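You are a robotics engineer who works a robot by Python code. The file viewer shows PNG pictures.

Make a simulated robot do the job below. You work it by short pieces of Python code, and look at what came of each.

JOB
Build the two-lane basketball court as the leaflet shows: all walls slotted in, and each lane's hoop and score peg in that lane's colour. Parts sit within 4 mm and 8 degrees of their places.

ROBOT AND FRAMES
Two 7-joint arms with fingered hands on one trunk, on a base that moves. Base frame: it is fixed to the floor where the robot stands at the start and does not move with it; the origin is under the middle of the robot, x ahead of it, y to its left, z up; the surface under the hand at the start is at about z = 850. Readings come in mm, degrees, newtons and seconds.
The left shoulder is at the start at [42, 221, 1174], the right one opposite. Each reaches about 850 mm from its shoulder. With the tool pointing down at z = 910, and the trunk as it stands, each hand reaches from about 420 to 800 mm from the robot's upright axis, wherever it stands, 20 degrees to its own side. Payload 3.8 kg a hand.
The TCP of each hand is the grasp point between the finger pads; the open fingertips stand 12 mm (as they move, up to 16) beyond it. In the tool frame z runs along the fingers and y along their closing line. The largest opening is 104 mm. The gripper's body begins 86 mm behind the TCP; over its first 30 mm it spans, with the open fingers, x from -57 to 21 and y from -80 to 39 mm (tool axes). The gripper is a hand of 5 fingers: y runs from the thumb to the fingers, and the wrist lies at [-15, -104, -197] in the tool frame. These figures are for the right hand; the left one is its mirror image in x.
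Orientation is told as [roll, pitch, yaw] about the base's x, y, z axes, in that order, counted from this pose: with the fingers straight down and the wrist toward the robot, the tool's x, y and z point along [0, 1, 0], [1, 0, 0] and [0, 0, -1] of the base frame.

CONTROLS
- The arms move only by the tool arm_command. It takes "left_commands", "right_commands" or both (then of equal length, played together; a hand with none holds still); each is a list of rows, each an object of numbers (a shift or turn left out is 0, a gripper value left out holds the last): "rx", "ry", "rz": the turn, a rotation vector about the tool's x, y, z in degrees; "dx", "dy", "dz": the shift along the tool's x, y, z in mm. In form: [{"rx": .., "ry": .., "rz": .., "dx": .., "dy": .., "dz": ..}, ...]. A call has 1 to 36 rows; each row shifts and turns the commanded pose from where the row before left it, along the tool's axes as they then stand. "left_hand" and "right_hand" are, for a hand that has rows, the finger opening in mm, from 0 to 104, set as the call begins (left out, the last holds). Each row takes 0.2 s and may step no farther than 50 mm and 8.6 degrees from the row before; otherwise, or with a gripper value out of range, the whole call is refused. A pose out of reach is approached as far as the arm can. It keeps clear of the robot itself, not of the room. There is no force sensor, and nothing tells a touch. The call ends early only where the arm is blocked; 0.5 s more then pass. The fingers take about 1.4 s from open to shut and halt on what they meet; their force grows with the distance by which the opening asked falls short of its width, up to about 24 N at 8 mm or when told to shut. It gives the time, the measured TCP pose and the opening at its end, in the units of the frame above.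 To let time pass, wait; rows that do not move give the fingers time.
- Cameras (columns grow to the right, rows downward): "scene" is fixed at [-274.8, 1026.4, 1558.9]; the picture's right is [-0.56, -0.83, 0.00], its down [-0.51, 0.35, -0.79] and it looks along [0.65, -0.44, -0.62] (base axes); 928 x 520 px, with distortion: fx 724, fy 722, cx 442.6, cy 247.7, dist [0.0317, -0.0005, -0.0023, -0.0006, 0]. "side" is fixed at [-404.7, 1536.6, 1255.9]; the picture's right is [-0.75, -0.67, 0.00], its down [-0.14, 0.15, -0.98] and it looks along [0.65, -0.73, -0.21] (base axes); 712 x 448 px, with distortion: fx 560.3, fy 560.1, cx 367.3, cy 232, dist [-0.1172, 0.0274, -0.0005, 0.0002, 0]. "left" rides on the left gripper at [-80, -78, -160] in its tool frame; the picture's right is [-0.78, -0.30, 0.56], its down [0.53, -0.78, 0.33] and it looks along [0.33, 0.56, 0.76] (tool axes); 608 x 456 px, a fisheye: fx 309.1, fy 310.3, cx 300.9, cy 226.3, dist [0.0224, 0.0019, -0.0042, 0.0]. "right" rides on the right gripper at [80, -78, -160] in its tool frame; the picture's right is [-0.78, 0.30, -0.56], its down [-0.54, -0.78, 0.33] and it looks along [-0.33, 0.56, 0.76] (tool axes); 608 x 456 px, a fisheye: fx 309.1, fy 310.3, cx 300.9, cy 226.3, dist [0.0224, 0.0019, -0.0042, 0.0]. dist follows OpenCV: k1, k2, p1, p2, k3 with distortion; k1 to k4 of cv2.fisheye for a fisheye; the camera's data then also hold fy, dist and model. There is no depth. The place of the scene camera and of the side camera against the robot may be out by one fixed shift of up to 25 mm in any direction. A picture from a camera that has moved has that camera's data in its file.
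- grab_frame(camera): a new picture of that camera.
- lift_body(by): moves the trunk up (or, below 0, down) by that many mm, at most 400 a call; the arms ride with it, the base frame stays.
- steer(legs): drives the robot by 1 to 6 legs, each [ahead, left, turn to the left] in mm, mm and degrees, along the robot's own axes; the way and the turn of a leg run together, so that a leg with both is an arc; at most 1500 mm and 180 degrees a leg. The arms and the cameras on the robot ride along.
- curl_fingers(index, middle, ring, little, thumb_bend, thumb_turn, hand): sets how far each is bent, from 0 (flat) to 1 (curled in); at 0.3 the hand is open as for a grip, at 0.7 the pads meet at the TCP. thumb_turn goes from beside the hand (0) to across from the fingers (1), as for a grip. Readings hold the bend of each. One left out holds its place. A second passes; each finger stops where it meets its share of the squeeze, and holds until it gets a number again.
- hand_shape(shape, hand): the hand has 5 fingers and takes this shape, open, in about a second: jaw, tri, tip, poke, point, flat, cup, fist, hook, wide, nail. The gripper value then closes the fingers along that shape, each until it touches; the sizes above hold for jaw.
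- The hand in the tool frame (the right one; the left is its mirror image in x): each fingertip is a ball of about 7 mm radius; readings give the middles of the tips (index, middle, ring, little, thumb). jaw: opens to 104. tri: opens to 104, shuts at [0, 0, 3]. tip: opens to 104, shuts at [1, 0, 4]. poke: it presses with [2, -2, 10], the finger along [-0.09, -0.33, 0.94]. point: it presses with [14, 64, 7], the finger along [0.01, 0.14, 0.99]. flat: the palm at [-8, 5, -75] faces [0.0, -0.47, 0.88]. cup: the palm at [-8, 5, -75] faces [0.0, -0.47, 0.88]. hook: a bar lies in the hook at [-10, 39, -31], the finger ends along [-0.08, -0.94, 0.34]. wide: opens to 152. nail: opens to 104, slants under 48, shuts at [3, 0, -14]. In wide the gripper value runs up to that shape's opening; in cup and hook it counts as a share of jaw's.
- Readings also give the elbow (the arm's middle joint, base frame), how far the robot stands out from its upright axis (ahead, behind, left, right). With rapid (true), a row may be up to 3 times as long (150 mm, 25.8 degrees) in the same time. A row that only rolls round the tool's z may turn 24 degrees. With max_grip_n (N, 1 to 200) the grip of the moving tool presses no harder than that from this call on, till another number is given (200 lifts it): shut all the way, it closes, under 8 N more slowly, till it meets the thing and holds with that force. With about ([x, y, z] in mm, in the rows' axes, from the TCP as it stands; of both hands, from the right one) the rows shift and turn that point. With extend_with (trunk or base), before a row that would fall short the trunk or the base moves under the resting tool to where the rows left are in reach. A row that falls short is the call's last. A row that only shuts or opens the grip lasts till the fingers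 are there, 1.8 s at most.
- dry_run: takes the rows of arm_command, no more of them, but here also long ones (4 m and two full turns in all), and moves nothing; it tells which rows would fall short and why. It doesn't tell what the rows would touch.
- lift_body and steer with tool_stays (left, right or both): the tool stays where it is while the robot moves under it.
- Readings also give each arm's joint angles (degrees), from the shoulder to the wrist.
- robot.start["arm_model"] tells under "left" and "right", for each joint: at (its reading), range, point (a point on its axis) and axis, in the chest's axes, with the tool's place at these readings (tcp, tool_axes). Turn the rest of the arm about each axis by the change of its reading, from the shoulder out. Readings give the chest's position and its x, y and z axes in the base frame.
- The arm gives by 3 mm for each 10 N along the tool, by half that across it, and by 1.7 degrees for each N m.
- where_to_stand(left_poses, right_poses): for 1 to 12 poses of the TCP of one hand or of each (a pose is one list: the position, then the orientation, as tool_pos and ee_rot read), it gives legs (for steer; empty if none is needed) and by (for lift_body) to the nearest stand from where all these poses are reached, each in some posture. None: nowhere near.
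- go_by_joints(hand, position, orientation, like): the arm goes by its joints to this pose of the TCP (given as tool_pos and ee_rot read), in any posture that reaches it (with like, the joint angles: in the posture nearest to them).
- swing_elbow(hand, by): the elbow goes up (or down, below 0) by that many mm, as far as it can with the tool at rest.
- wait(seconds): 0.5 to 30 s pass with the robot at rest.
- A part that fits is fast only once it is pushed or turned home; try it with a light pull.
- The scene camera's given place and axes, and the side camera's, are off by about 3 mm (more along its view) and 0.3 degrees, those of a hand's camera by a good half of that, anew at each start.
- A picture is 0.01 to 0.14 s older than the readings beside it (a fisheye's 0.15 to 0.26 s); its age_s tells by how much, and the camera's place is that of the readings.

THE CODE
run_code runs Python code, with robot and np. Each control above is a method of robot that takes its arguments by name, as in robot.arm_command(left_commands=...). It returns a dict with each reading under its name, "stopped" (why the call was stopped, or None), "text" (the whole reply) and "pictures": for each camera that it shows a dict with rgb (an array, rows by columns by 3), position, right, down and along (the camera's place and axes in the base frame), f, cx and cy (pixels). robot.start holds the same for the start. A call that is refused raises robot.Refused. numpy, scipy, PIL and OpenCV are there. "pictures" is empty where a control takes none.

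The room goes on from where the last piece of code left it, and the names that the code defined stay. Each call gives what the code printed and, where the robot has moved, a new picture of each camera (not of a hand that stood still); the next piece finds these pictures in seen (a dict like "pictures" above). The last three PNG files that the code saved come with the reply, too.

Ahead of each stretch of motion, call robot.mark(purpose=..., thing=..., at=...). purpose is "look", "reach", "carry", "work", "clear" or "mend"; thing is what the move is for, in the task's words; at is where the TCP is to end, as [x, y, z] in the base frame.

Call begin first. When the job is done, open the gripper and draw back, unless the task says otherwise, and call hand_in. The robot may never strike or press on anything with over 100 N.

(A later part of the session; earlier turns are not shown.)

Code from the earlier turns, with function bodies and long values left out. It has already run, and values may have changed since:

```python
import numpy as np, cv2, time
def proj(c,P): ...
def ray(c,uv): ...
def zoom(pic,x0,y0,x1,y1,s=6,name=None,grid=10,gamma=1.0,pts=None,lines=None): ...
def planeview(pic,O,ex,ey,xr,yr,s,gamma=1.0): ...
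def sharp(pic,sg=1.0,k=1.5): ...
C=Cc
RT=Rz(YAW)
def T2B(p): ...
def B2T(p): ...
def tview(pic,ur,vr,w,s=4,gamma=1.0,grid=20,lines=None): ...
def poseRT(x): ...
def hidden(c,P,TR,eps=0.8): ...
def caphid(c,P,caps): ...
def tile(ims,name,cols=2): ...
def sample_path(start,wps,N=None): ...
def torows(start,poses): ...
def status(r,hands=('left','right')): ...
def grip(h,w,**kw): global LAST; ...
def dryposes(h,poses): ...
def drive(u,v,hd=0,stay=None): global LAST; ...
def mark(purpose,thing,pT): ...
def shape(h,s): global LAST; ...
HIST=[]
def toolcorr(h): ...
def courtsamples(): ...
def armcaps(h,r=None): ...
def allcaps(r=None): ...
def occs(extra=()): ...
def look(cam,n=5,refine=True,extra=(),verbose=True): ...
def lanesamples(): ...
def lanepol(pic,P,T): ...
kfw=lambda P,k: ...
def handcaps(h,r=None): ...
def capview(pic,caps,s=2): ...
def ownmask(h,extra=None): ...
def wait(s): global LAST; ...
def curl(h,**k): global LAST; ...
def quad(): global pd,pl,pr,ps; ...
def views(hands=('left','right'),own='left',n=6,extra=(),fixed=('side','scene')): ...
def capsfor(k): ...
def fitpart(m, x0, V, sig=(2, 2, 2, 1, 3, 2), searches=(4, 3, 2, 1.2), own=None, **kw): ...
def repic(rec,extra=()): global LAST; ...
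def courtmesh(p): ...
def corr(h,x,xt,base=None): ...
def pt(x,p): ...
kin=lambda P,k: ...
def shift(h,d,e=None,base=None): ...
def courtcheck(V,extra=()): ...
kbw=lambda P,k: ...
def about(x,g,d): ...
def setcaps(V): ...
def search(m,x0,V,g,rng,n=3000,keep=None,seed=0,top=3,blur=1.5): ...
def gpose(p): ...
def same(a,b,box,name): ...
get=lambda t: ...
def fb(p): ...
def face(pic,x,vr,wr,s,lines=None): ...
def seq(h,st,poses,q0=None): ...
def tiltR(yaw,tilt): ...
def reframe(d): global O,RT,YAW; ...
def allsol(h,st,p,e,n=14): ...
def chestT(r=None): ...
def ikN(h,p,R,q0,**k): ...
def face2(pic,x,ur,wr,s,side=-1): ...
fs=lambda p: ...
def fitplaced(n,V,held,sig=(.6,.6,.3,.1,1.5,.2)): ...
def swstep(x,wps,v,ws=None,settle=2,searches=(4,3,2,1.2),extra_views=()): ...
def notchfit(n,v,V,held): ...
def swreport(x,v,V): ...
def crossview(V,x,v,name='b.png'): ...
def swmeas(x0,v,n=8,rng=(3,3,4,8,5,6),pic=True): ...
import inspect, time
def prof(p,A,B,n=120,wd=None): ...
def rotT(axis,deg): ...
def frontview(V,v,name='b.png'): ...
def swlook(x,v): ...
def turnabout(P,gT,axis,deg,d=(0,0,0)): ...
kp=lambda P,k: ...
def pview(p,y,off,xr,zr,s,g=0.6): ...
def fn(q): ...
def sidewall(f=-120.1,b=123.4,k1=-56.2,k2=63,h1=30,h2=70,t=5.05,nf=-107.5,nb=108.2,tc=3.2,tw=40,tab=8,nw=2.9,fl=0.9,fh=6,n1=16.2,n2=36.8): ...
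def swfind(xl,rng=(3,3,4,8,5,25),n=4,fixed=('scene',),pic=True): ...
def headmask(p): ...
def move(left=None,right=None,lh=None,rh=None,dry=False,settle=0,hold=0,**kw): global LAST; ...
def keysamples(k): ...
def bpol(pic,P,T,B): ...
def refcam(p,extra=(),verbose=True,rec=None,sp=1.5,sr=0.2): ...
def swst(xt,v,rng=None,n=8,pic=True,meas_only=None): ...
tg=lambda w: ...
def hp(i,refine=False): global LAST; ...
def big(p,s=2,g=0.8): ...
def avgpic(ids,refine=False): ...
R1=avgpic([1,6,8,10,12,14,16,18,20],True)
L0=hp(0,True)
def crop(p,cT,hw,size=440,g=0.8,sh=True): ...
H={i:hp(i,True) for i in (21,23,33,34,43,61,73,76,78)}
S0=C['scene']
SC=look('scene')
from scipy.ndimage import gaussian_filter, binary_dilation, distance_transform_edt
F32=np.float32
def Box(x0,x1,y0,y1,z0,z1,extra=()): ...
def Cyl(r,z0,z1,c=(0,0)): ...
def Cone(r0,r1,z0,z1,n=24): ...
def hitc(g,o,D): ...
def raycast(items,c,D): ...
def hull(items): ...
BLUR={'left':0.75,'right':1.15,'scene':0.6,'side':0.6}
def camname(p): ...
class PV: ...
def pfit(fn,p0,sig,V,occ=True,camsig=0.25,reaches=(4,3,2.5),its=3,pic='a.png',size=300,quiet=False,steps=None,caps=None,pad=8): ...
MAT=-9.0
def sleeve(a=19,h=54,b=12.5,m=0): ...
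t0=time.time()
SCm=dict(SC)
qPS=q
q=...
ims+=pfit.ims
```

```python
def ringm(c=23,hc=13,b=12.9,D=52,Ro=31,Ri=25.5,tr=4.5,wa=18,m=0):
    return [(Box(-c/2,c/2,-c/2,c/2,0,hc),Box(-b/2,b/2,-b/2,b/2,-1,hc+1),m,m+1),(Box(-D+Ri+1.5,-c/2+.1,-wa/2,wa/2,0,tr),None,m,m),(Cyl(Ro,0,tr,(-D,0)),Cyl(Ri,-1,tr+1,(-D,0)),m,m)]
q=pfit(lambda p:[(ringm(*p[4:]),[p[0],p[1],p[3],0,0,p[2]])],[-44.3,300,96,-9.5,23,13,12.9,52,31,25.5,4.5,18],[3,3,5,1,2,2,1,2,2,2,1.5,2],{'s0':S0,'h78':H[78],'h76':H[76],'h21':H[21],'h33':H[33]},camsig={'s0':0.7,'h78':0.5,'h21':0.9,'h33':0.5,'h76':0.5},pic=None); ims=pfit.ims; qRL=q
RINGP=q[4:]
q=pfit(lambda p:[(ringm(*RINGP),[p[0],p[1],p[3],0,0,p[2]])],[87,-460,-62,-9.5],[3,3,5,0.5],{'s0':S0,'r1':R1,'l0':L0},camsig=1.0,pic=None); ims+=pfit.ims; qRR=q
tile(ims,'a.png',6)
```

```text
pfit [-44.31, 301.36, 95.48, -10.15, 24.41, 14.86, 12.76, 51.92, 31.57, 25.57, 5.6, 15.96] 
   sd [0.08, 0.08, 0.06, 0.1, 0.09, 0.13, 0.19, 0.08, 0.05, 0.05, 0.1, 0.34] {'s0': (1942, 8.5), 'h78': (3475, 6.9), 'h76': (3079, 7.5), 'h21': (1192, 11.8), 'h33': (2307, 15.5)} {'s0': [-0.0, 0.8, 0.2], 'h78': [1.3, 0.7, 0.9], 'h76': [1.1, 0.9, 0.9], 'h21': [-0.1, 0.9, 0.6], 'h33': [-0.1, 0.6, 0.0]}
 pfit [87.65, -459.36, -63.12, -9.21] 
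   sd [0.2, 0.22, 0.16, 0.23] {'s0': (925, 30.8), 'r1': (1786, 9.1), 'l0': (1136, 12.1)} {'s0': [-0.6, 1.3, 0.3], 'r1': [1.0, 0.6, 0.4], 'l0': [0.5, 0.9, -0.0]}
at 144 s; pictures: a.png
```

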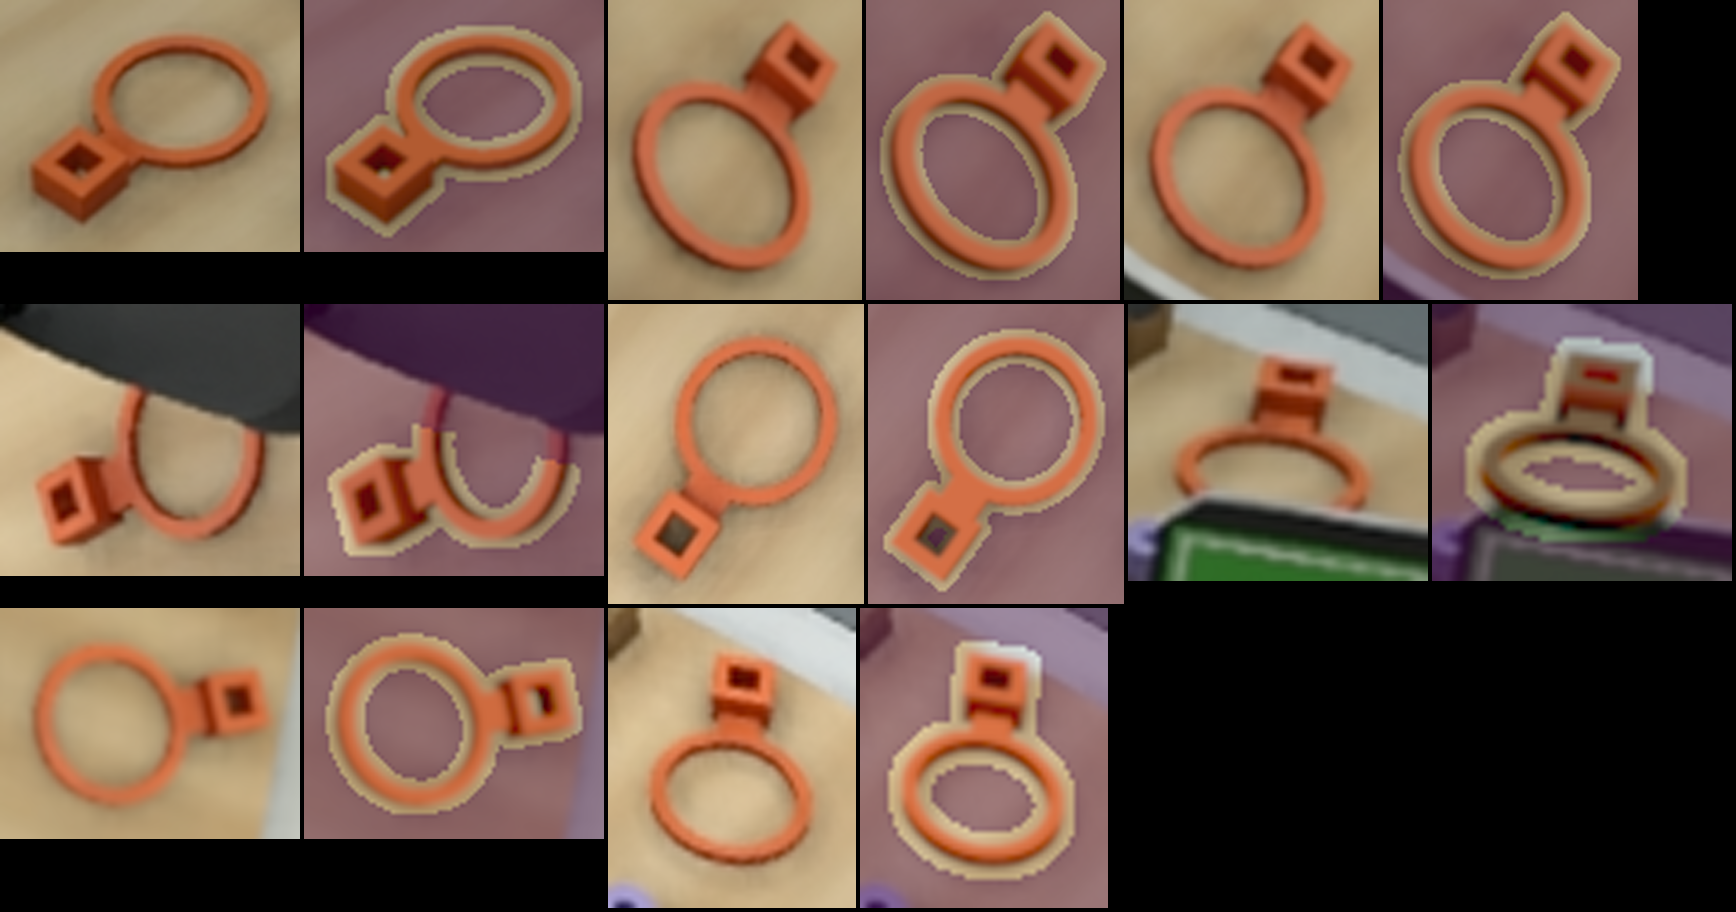

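```python
src=inspect.getsource(pfit).replace("(v.resid(it0,DC[k]+np.eye(3)[j]*0.3)-r)/0.3","(r-v.resid(it0,DC[k]-np.eye(3)[j]*0.3))/0.3"); exec(src); PFSRC=src
tile([crop(S0,[-5,-310,20],75),crop(L0,[-5,-310,20],75),crop(R1,[-5,-310,20],75),crop(H[34],[-5,-310,20],75),
      crop(S0,[-60,-410,20],75),crop(C['left'],[-60,-410,20],75),crop(R1,[-60,-410,20],75),crop(H[34],[-60,-410,20],75),
      crop(S0,[-78,415,10],50),crop(C['side'],[-78,415,10],50),crop(H[33],[-78,415,10],50),crop(H[2],[240,56,10],50),
      crop(SC,[48,410,20],60),crop(H[33],[48,410,20],60),crop(H[61],[-84,-227,0],25),crop(H[71],[288,326,0],25)],'a.png',4)
```

```text
at 144 s; pictures: a.png
```

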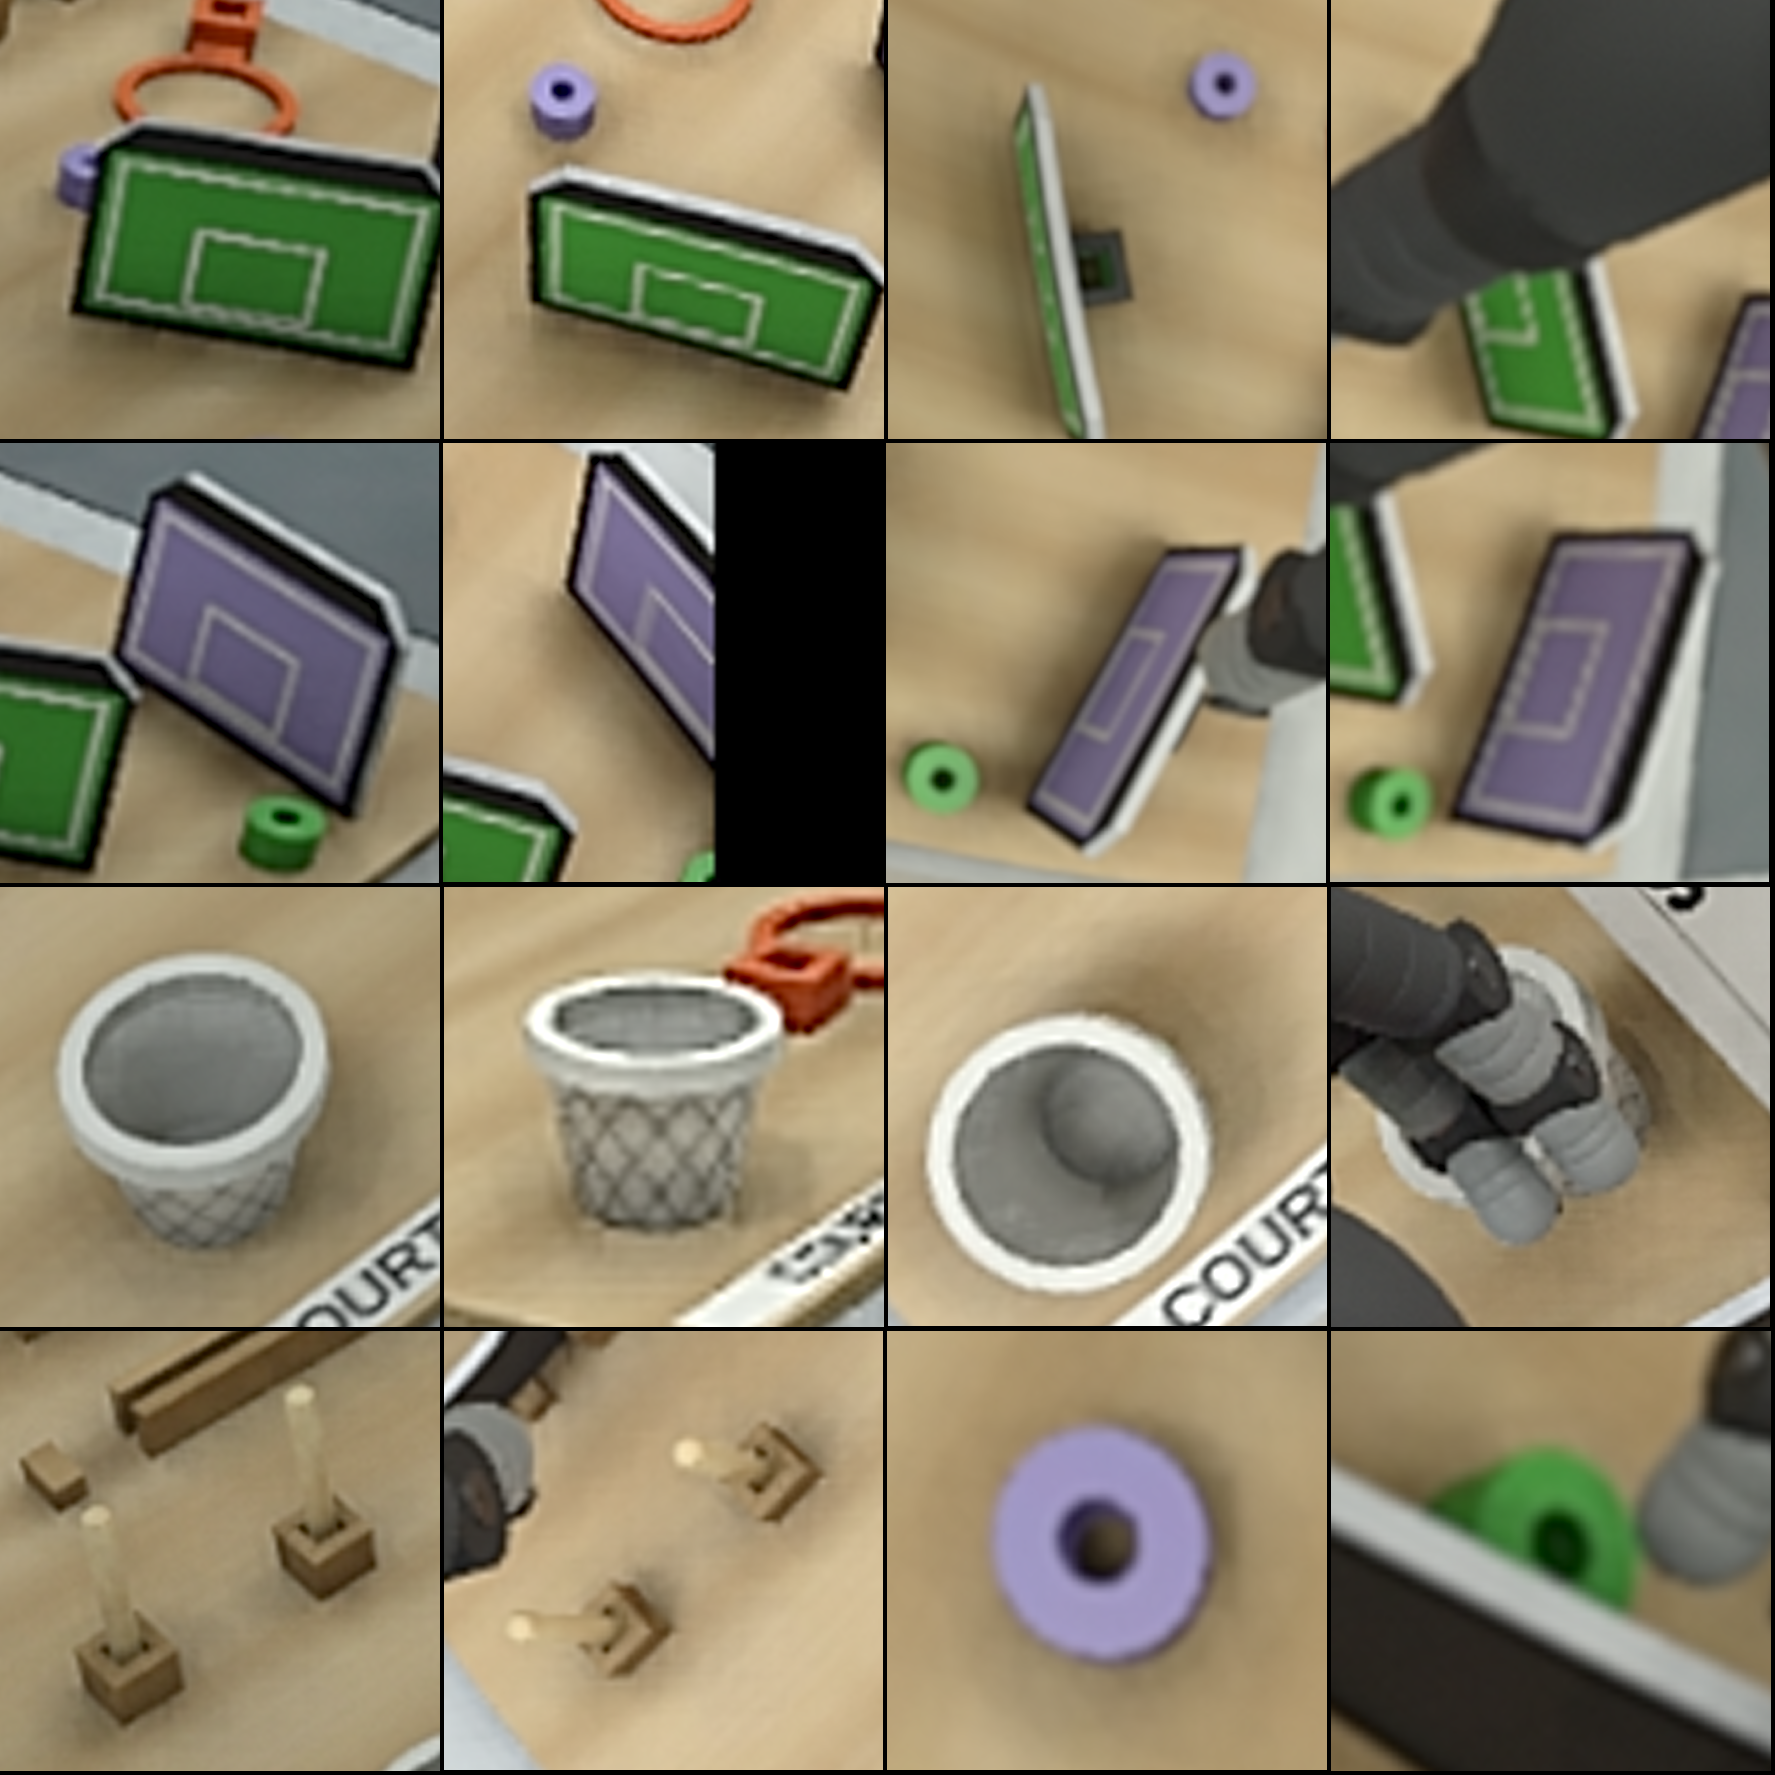

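```python
tile([tview(L0,(-130,50),(-470,-250),-9.7,s=3,grid=20),tview(R1,(-130,50),(-470,-250),-9.7,s=3,grid=20),tview(S0,(-130,50),(-470,-250),-9.7,s=3,grid=20),tview(R1,(-130,50),(-470,-250),62,s=3,grid=20),tview(H[34],(-130,50),(-470,-250),62,s=3,grid=20),tview(S0,(-130,50),(-470,-250),62,s=3,grid=20)],'a.png',3)
```

```text
at 144 s; pictures: a.png
```

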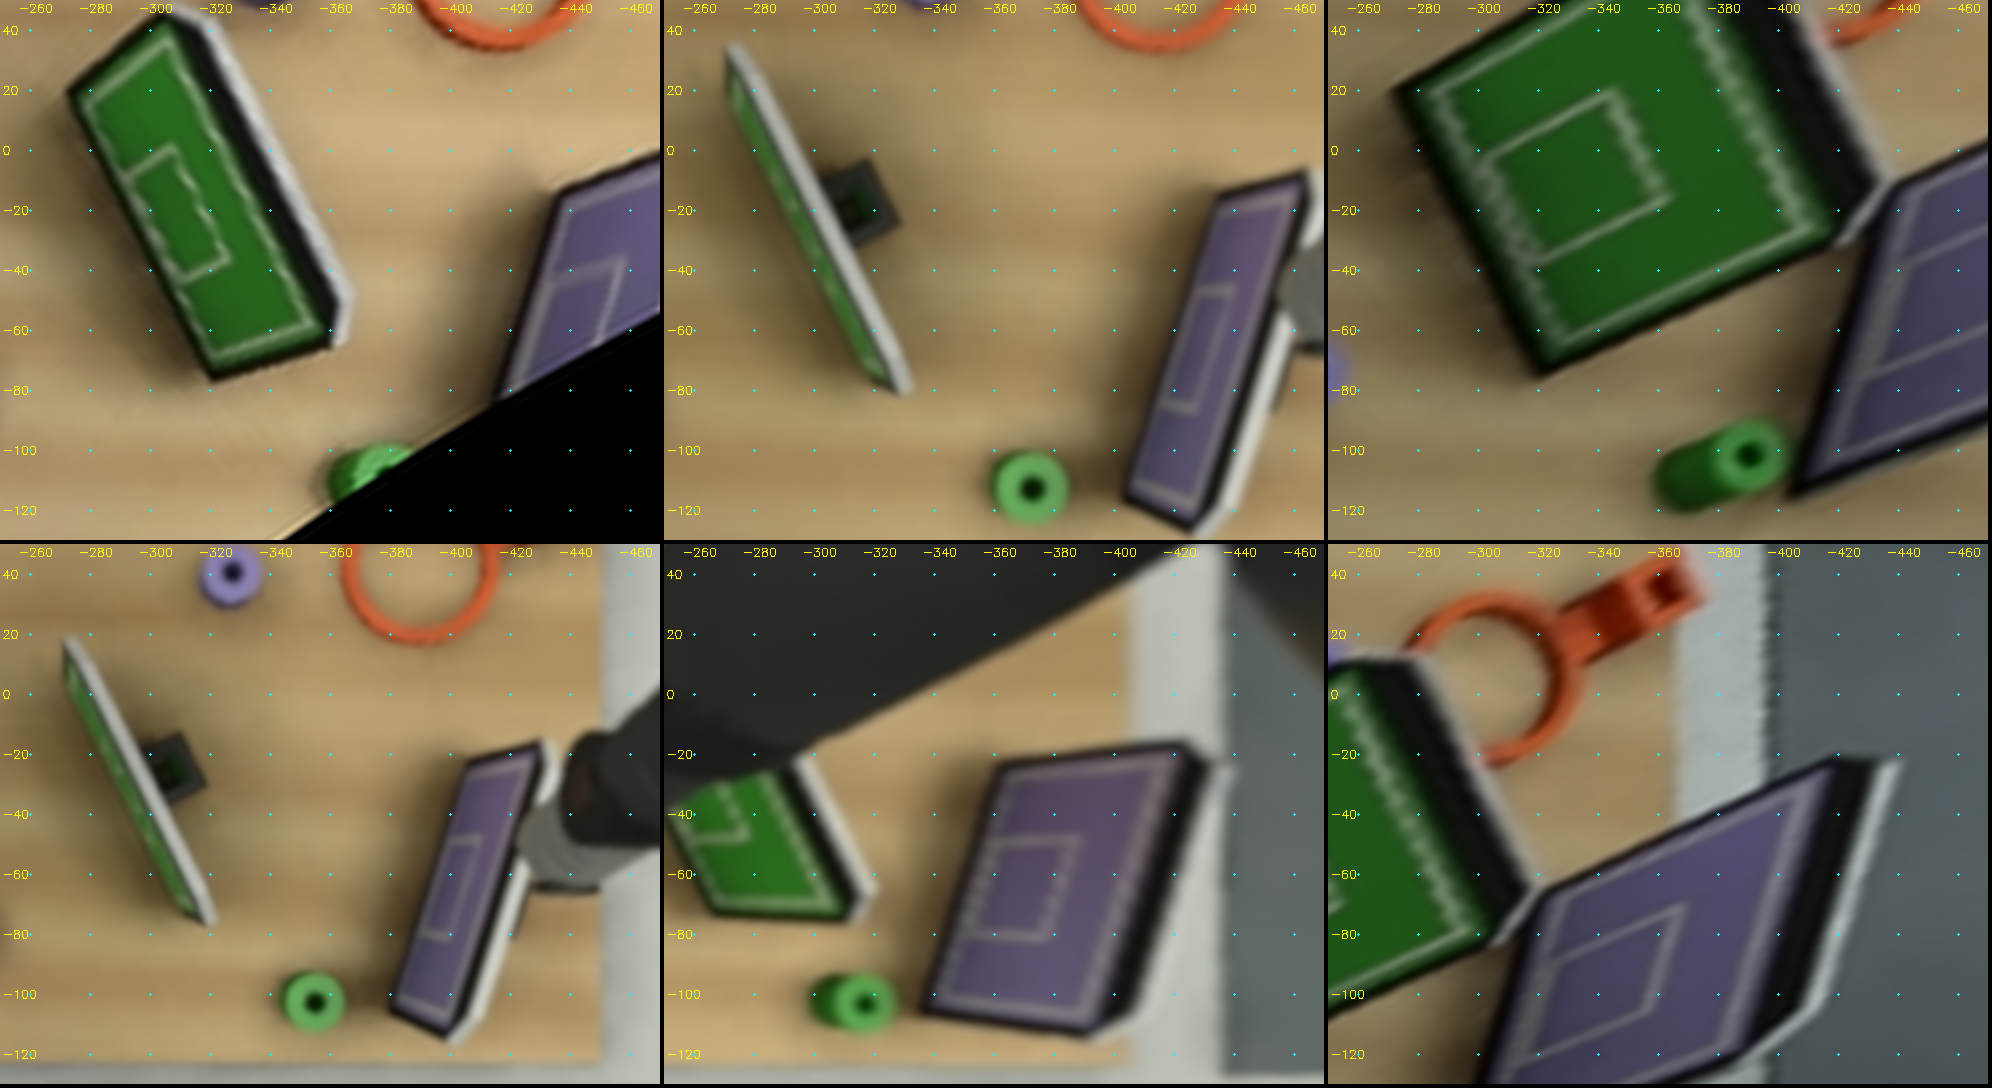

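```python
def boardm(W=108,Hh=72,t=4,ch=9,xf=-13.5,c=22,cb=11,hc=25,b=12.9,pw=102,p0=3,p1=62,lw=94,l0=7,l1=58,sw=37,s0=9,s1=35,ll=2.0,m=0,paint=True):
    cham=lambda e:[((0,1,1),np.array([0,W/2-e-ch,Hh-e])),((0,-1,1),np.array([0,-W/2+e+ch,Hh-e]))]
    S=[(Box(xf+.03,xf+t-.03,-W/2,W/2,0,Hh,cham(0)),None,m,m),(Box(xf,xf+t,-W/2+.03,W/2-.03,.03,Hh-.03,cham(.04)),None,m+1,m+1),
       (Box(xf+t-.1,cb,-c/2,c/2,0,hc),Box(-b/2,b/2,-b/2,b/2,-1,hc+1),m+1,m+3)]
    if paint: S+=[(Box(xf-.02,xf+1,-pw/2,pw/2,p0,p1),None,m+2,m+2),
       (Box(xf-.04,xf+1,-lw/2,lw/2,l0,l1),Box(xf-2,xf+2,-lw/2+ll,lw/2-ll,l0+ll,l1-ll),m+4,m+4),(Box(xf-.04,xf+1,-sw/2,sw/2,s0,s1),Box(xf-2,xf+2,-sw/2+ll,sw/2-ll,s0+ll,s1-ll),m+4,m+4)]
    return S
MAT=-9.8
def bpose(c,yaw,xf=-13.5): return [c[0]-xf*np.cos(np.radians(yaw)),c[1]-xf*np.sin(np.radians(yaw)),MAT,0,0,yaw]
xg=bpose((-27.8,-296.3),-62.8); xp=bpose((-65,-418.8),-107.2)
def pview2(p,x,off,yr,zr,s,g=0.7):
    R_,t_=poseRT(np.array(x,float)); return planeview(p,T2B(t_+R_@[off,0,0]),-RT@R_[:,1],-RT@R_[:,2],yr,(-zr[1],-zr[0]),s,g)
ims=[]
for p,xx in ((S0,xg),(L0,xg),(S0,xp),(H[34],xp)):
    im=pview2(sharp(p,1,0.8),xx,-13.5,(-60,60),(-5,80),6).astype(np.uint8).copy()
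    for a in range(-60,61,10):
        for b in range(0,80,10): cv2.circle(im,((a+60)*6,(80-b)*6),1,(0,255,255),-1)
    ims.append(im)
tile(ims,'a.png',2)
```

```text
at 144 s; pictures: a.png
```

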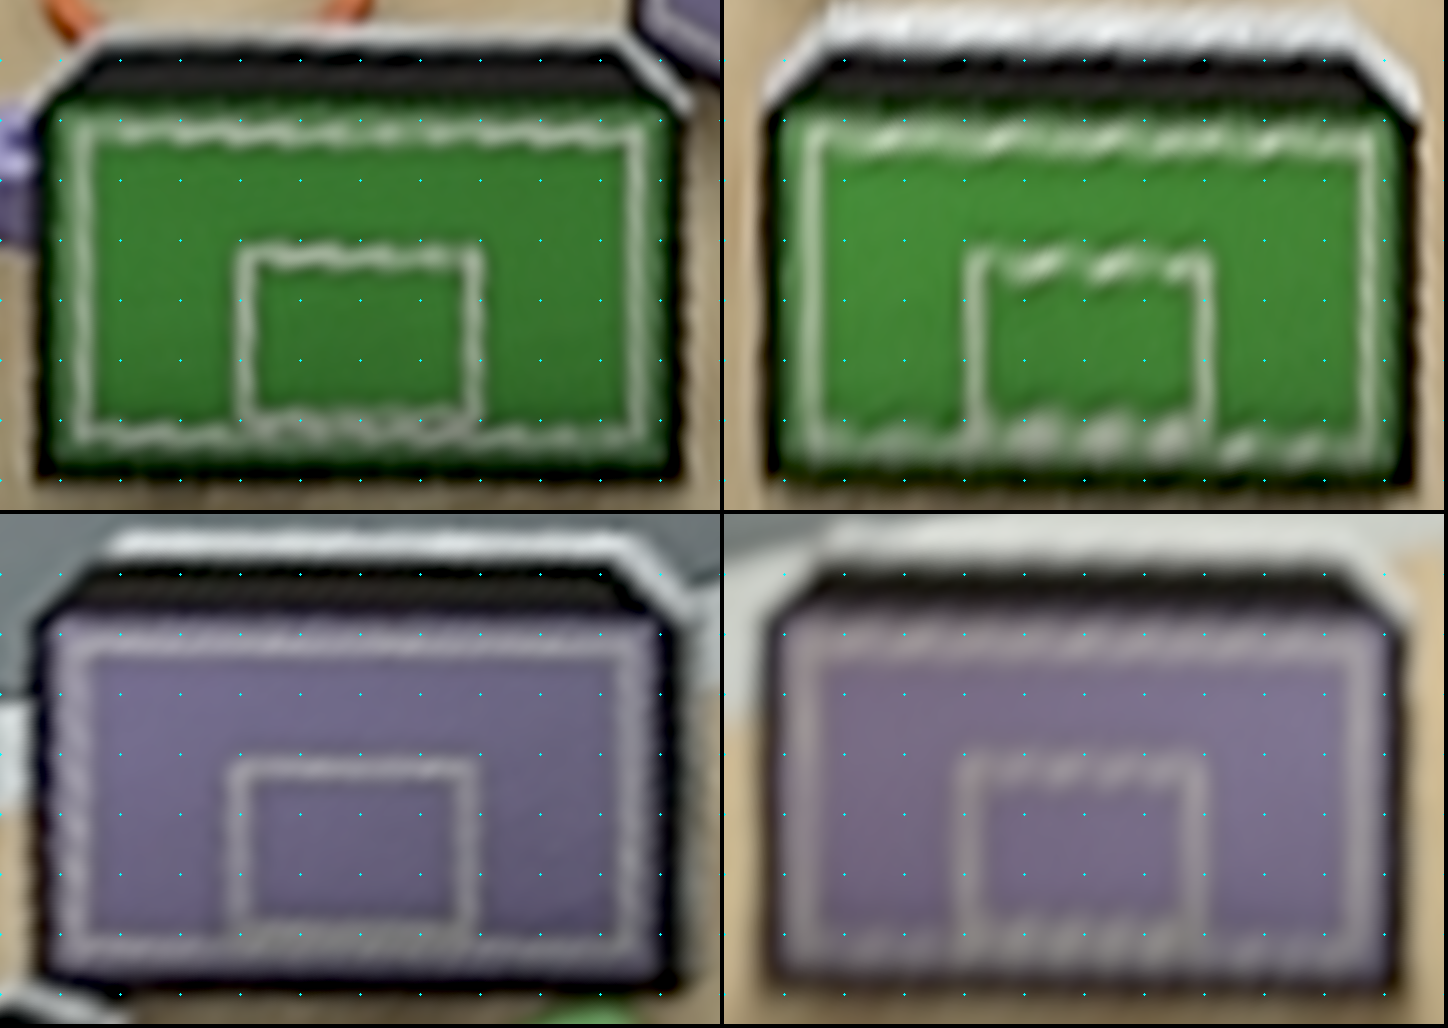

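```python
BP=dict(W=108,Hh=72,t=4,ch=11,xf=-13.5,c=22,cb=11,hc=25,pw=102,p0=3,p1=63,lw=94.3,l0=6.5,l1=59,sw=40,s0=9,s1=38.3,ll=2.2)
def bfn(p):
    b=dict(BP); b.update(W=p[3],Hh=p[4],t=p[5],xf=p[6],c=p[7],cb=p[8],hc=p[9]); x=bpose(p[:2],p[2],p[6]); return [(boardm(**b),x)]
t0=time.time()
q=pfit(bfn,[-27.8,-296.3,-62.8,108,72,4,-13.5,22,11,25],[2,2,2,2,2,1,2,2,2,8],{'s0':S0,'r1':R1,'l0':L0},camsig=0.8,pic=None,reaches=(3,2.5),size=400); ims=pfit.ims; qGB=q; print(time.time()-t0)
BP.update(W=q[3],Hh=q[4],t=q[5],xf=q[6],c=q[7],cb=q[8],hc=q[9])
q=pfit(lambda p:[(boardm(**BP),bpose(p[:2],p[2],BP['xf']))],[-65,-418.8,-107.2],[2,2,2],{'s0':S0,'r1':R1,'h34':H[34]},camsig=0.8,pic=None,reaches=(3,2.5),size=400); ims+=pfit.ims; qPB=q; print(time.time()-t0)
tile(ims,'a.png',4)
```

```text
pfit [-28.44, -295.56, -63.27, 110.16, 74.2, 3.84, -13.35, 24.99, 14.95, 27.28] 
   sd [0.45, 0.45, 0.05, 0.14, 0.09, 0.1, 0.41, 0.44, 0.49, 1.59] {'s0': (3093, 8.4), 'r1': (1921, 6.5), 'l0': (2642, 10.8)} {'s0': [-0.6, 0.1, -0.1], 'l0': [0.4, -0.1, -0.6]}
9.130581855773926
 pfit [-64.75, -418.3, -107.46] 
   sd [0.45, 0.46, 0.05] {'s0': (2473, 11.1), 'r1': (2551, 6.2), 'h34': (1979, 9.0)} {'s0': [-0.5, -0.0, -0.2], 'r1': [0.6, -0.1, -0.8], 'h34': [-0.1, 0.1, -0.5]}
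14.462361335754395
at 144 s; pictures: a.png
```

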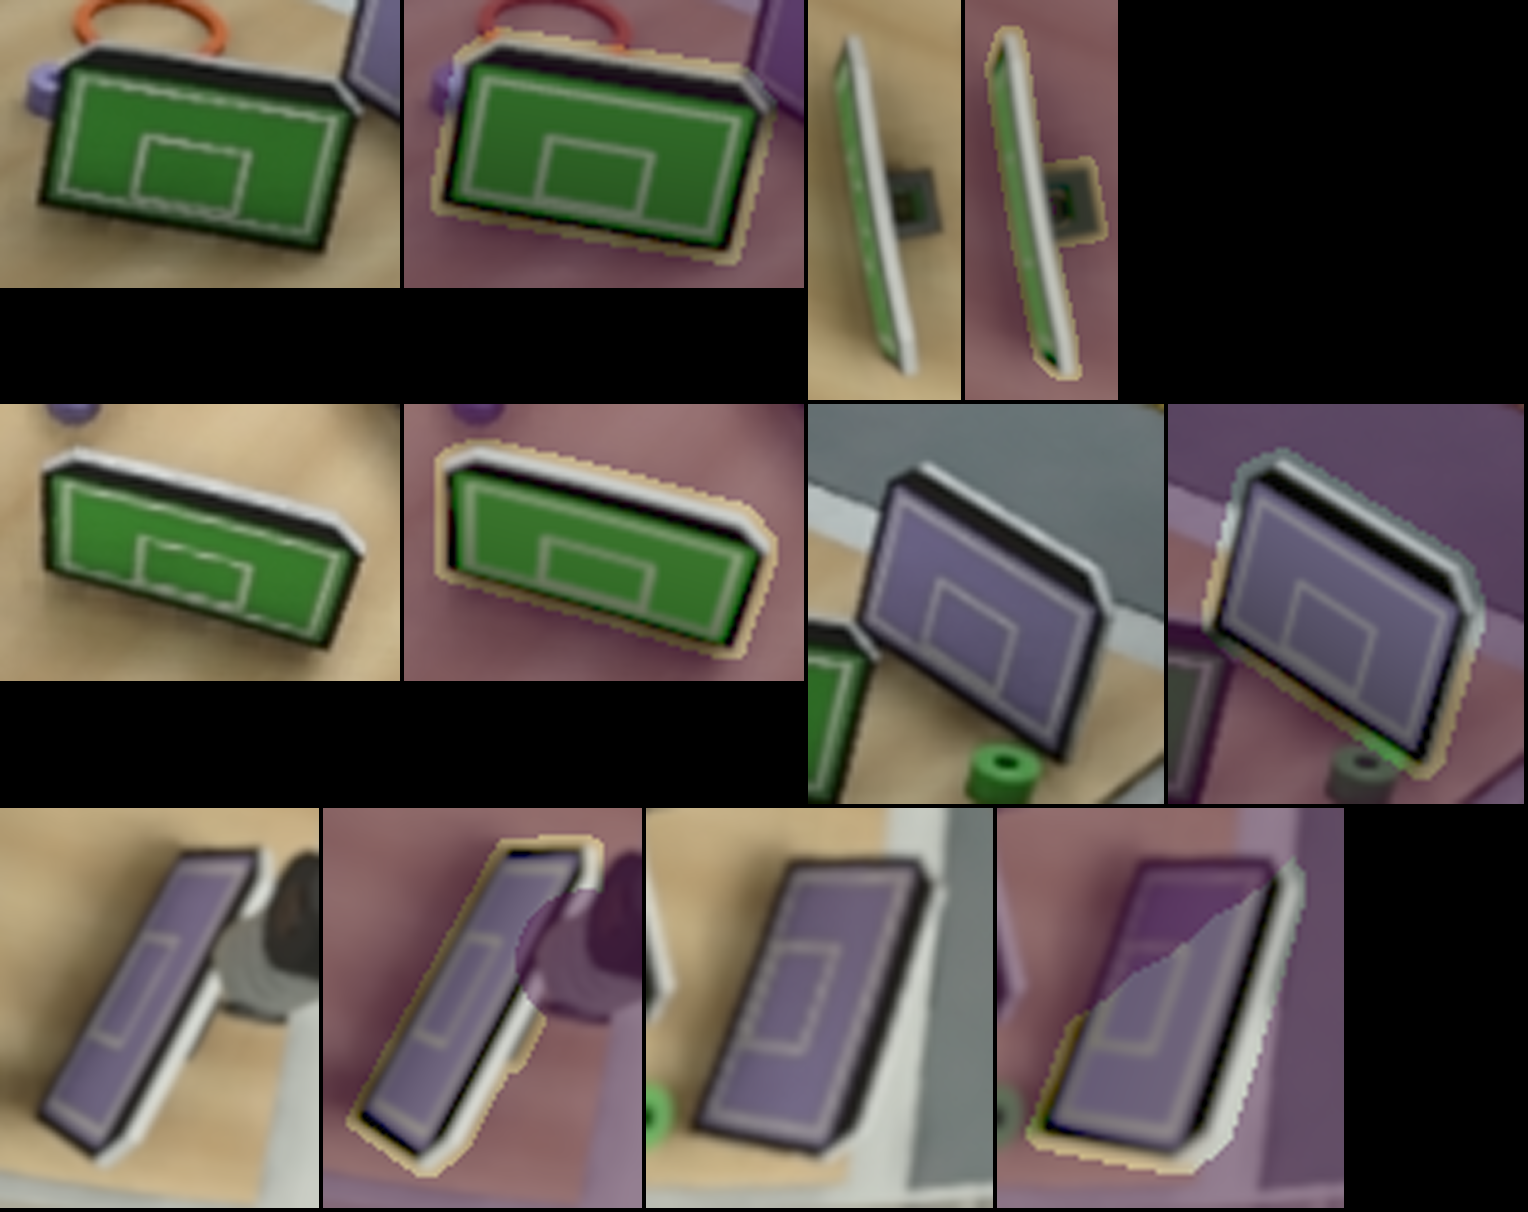

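```python
xg=np.array(bpose(qGB[:2],qGB[2],0.0))  # origin on the front face
R_,t_=poseRT(xg)
def locview(p,z,xr,yr,s,g=0.5,grid=5):
    im=planeview(p,T2B(t_+[0,0,z]),RT@R_[:,0],-RT@R_[:,1],xr,(-yr[1],-yr[0]),s,g).astype(np.uint8).copy()
    for a in range(xr[0],xr[1],grid):
        for b in range(yr[0],yr[1],grid): cv2.circle(im,((a-xr[0])*s,(yr[1]-b)*s),1,(0,255,255) if a and b else (255,0,0),-1)
    return im
print(R_.T@(B2T(R1['position'])-t_), R_.T@(B2T(C['right']['position'])-t_))
tile([locview(sharp(R1,1.2,1.5),27,(-10,40),(-25,25),14),locview(sharp(C['right'],1.2,1.5),27,(-10,40),(-25,25),14)],'a.png')
src=PFSRC
```

```text
[-32.25 -15.55 400.3 ] [-30.76 -15.45 399.88]
at 144 s; pictures: a.png
```

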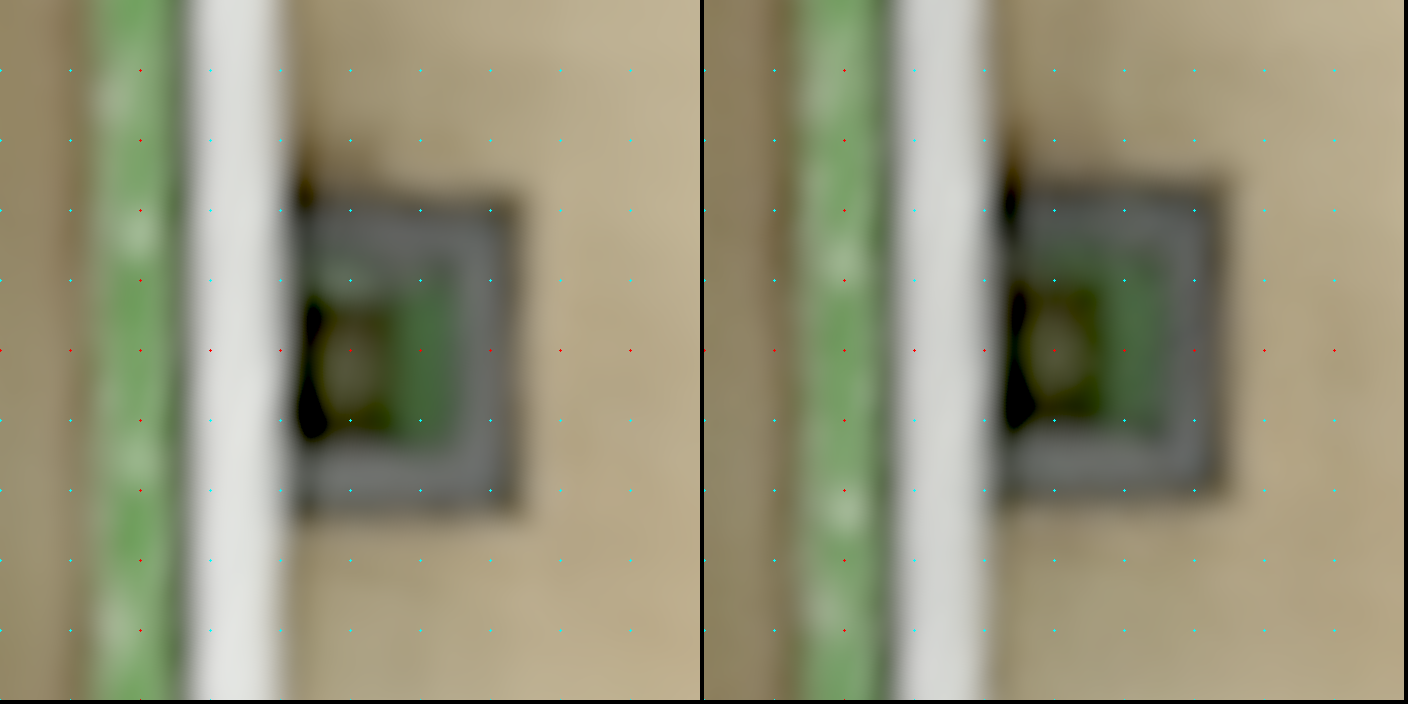

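```python
GAM=2.2
_init=PV.__init__
def init2(s,p,items,pad=7,occ=None,caps=None):
    _init(s,p,items,pad,occ,caps)
    if s.ok: s.lin=(s.im/255)**GAM
def resid(s,items,dc=None,keepim=False):
    F=s.feats(items,dc); al=F[...,::5].sum(-1,keepdims=True); bg=(1-al)*s.B; A=F[s.use]; y=(s.lin-bg)[s.use]; g=(np.maximum(s.im,25)/255)[s.use]**(1-GAM)
    Cc=[]
    for c in range(3):
        w=(s.W*g[:,c]**2).astype(float); G=(A*w[:,None]).T@A; Cc.append(np.linalg.solve(G+np.diag(np.tile([1e-3,1,1,1,5],len(s.mats)))*w.mean()*0.1,(A*w[:,None]).T@y[:,c]))
    syn=255*np.clip(F@np.array(Cc).T+bg,1e-4,2)**(1/GAM)
    if keepim: s.syn=syn
    return (syn-s.im)[s.use]
PV.__init__=init2; PV.resid=resid
BP.update(W=108,Hh=72,t=5,xf=-16,c=23,cb=11.3,hc=30)
def cost(V):
    out={}
    for k,v in pfit.PVs.items(): out[k]=round(float(np.sqrt(np.mean(np.minimum(((v.syn-v.im)[v.use])**2,900)))),2)
    return out
def bfn(p):
    b=dict(BP); b.update(W=p[3],Hh=p[4],t=p[5]); return [(boardm(**b),bpose(p[:2],p[2],b['xf']))]
for GAM,bl in ((1.0,(0.6,1.15,0.75)),(2.2,(0.6,1.15,0.75)),(1.0,(0.45,0.9,0.55)),(2.2,(0.45,0.9,0.55))):
    BLUR.update(scene=bl[0],right=bl[1],left=bl[2])
    q=pfit(bfn,[-28.2,-295.8,-63.2,108.5,72.5,4.8],[2,2,2,2,2,1],{'s0':S0,'r1':R1,'l0':L0},camsig=0.8,pic=None,reaches=(2.5,),quiet=True); print(GAM,bl,np.round(q,2),cost(0))
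```

```text
1.0 (0.6, 1.15, 0.75) [ -28.5  -295.44  -63.26  108.97   73.08    4.76] {'s0': 7.61, 'r1': 5.74, 'l0': 7.65}
2.2 (0.6, 1.15, 0.75) [ -28.31 -295.61  -63.28  109.95   74.03    3.74] {'s0': 8.9, 'r1': 6.77, 'l0': 10.52}
1.0 (0.45, 0.9, 0.55) [ -28.48 -295.38  -63.26  109.08   72.82    5.06] {'s0': 9.37, 'r1': 5.65, 'l0': 8.87}
2.2 (0.45, 0.9, 0.55) [ -28.37 -295.51  -63.28  109.73   73.46    4.32] {'s0': 9.48, 'r1': 6.42, 'l0': 10.38}
at 144 s; pictures: none, as the robot has not moved
```

```python
GAM=1.0; BLUR.update(scene=0.65,right=1.0,left=0.72,side=0.6)
t0=time.time(); ims=[]
q=qPS=pfit(lambda p:[(sleeve(p[3],p[4],p[5]),[p[0],p[1],p[6],0,0,p[2]])],qPS,[3,3,5,2,3,1.5,0.5],{'s0':S0,'h78':H[78],'h21':H[21],'h33':H[33]},camsig=0.6,pic=None,reaches=(3,2.5))
q=qRL=pfit(lambda p:[(ringm(*p[4:]),[p[0],p[1],p[3],0,0,p[2]])],qRL,[3,3,5,1,2,2,1,2,2,2,1.5,2],{'s0':S0,'h78':H[78],'h76':H[76],'h33':H[33]},camsig=0.6,pic=None,reaches=(3,2.5))
def netm(Rr=30,hr=4,Hh=40,r1=25,r0=18,ri=24,m=0):
    inner=Cone(r0-1.5,ri,1.5,Hh+0.01)
    return [(Cyl(Rr,Hh-hr,Hh),inner,m,m+1),(Cone(r0,r1,0,Hh-hr),inner,m+2,m+1)]
q=qN2=pfit(lambda p:[(netm(*p[2:]),[p[0],p[1],MAT,0,0,0])],[-78,415,30,4,40,25,18,24],[4,4,2,2,3,2,2,2],{'s0':S0,'side':C['side'],'h33':H[33],'h78':H[78]},camsig={'s0':.7,'side':1.5,'h33':.6,'h78':.8},pic=None,reaches=(5,3,2.5)); ims+=pfit.ims
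q=qN1=pfit(lambda p:[(netm(*qN2[2:]),[p[0],p[1],MAT,0,0,0])],[240,56],[4,4],{'sc':SC,'h34':H[34],'h21':H[21]},camsig=0.7,pic=None,reaches=(5,3,2.5)); ims+=pfit.ims
tile(ims,'a.png',6); print(time.time()-t0)
```

```text
pfit [-110.34, 214.42, -21.48, 19.73, 57.37, 12.26, -10.63] 
   sd [0.31, 0.33, 0.28, 0.06, 0.22, 0.07, 0.33] {'s0': (1150, 6.6), 'h78': (3174, 5.1), 'h21': (1309, 8.6), 'h33': (875, 8.5)} {'s0': [-0.2, -0.4, -0.1], 'h78': [0.8, 0.3, 0.5], 'h33': [-0.4, -0.3, -0.0]}
 pfit [-44.88, 301.62, 95.47, -10.17, 24.21, 13.44, 12.02, 52.56, 31.7, 25.59, 4.25, 15.88] 
   sd [0.3, 0.31, 0.06, 0.31, 0.1, 0.12, 0.17, 0.05, 0.04, 0.04, 0.1, 0.38] {'s0': (1902, 8.0), 'h78': (3370, 5.7), 'h76': (3002, 6.6), 'h33': (2312, 14.3)} {'s0': [-0.4, 0.3, -1.0], 'h78': [0.6, -0.4, 0.6], 'h76': [0.5, -0.3, 0.8], 'h33': [-0.7, 0.3, -0.3]}
 pfit [-78.83, 419.45, 28.59, 7.27, 43.0, 24.49, 19.16, 23.37] 
   sd [0.4, 0.42, 0.07, 0.3, 0.29, 0.71, 0.21, 0.06] {'s0': (2635, 6.1), 'side': (1071, 12.2), 'h33': (2468, 26.4), 'h78': (2133, 10.1)} {'s0': [-0.5, -0.8, 1.3], 'side': [-2.0, 2.5, 1.7], 'h78': [1.3, 0.5, -0.8]}
 pfit [242.31, 58.03] 
   sd [0.46, 0.41] {'sc': (1315, 8.6), 'h34': (1585, 7.2), 'h21': (1545, 9.6)} {'h34': [-0.1, -0.6, -0.6]}
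27.2006938457489
at 144 s; pictures: a.png
```

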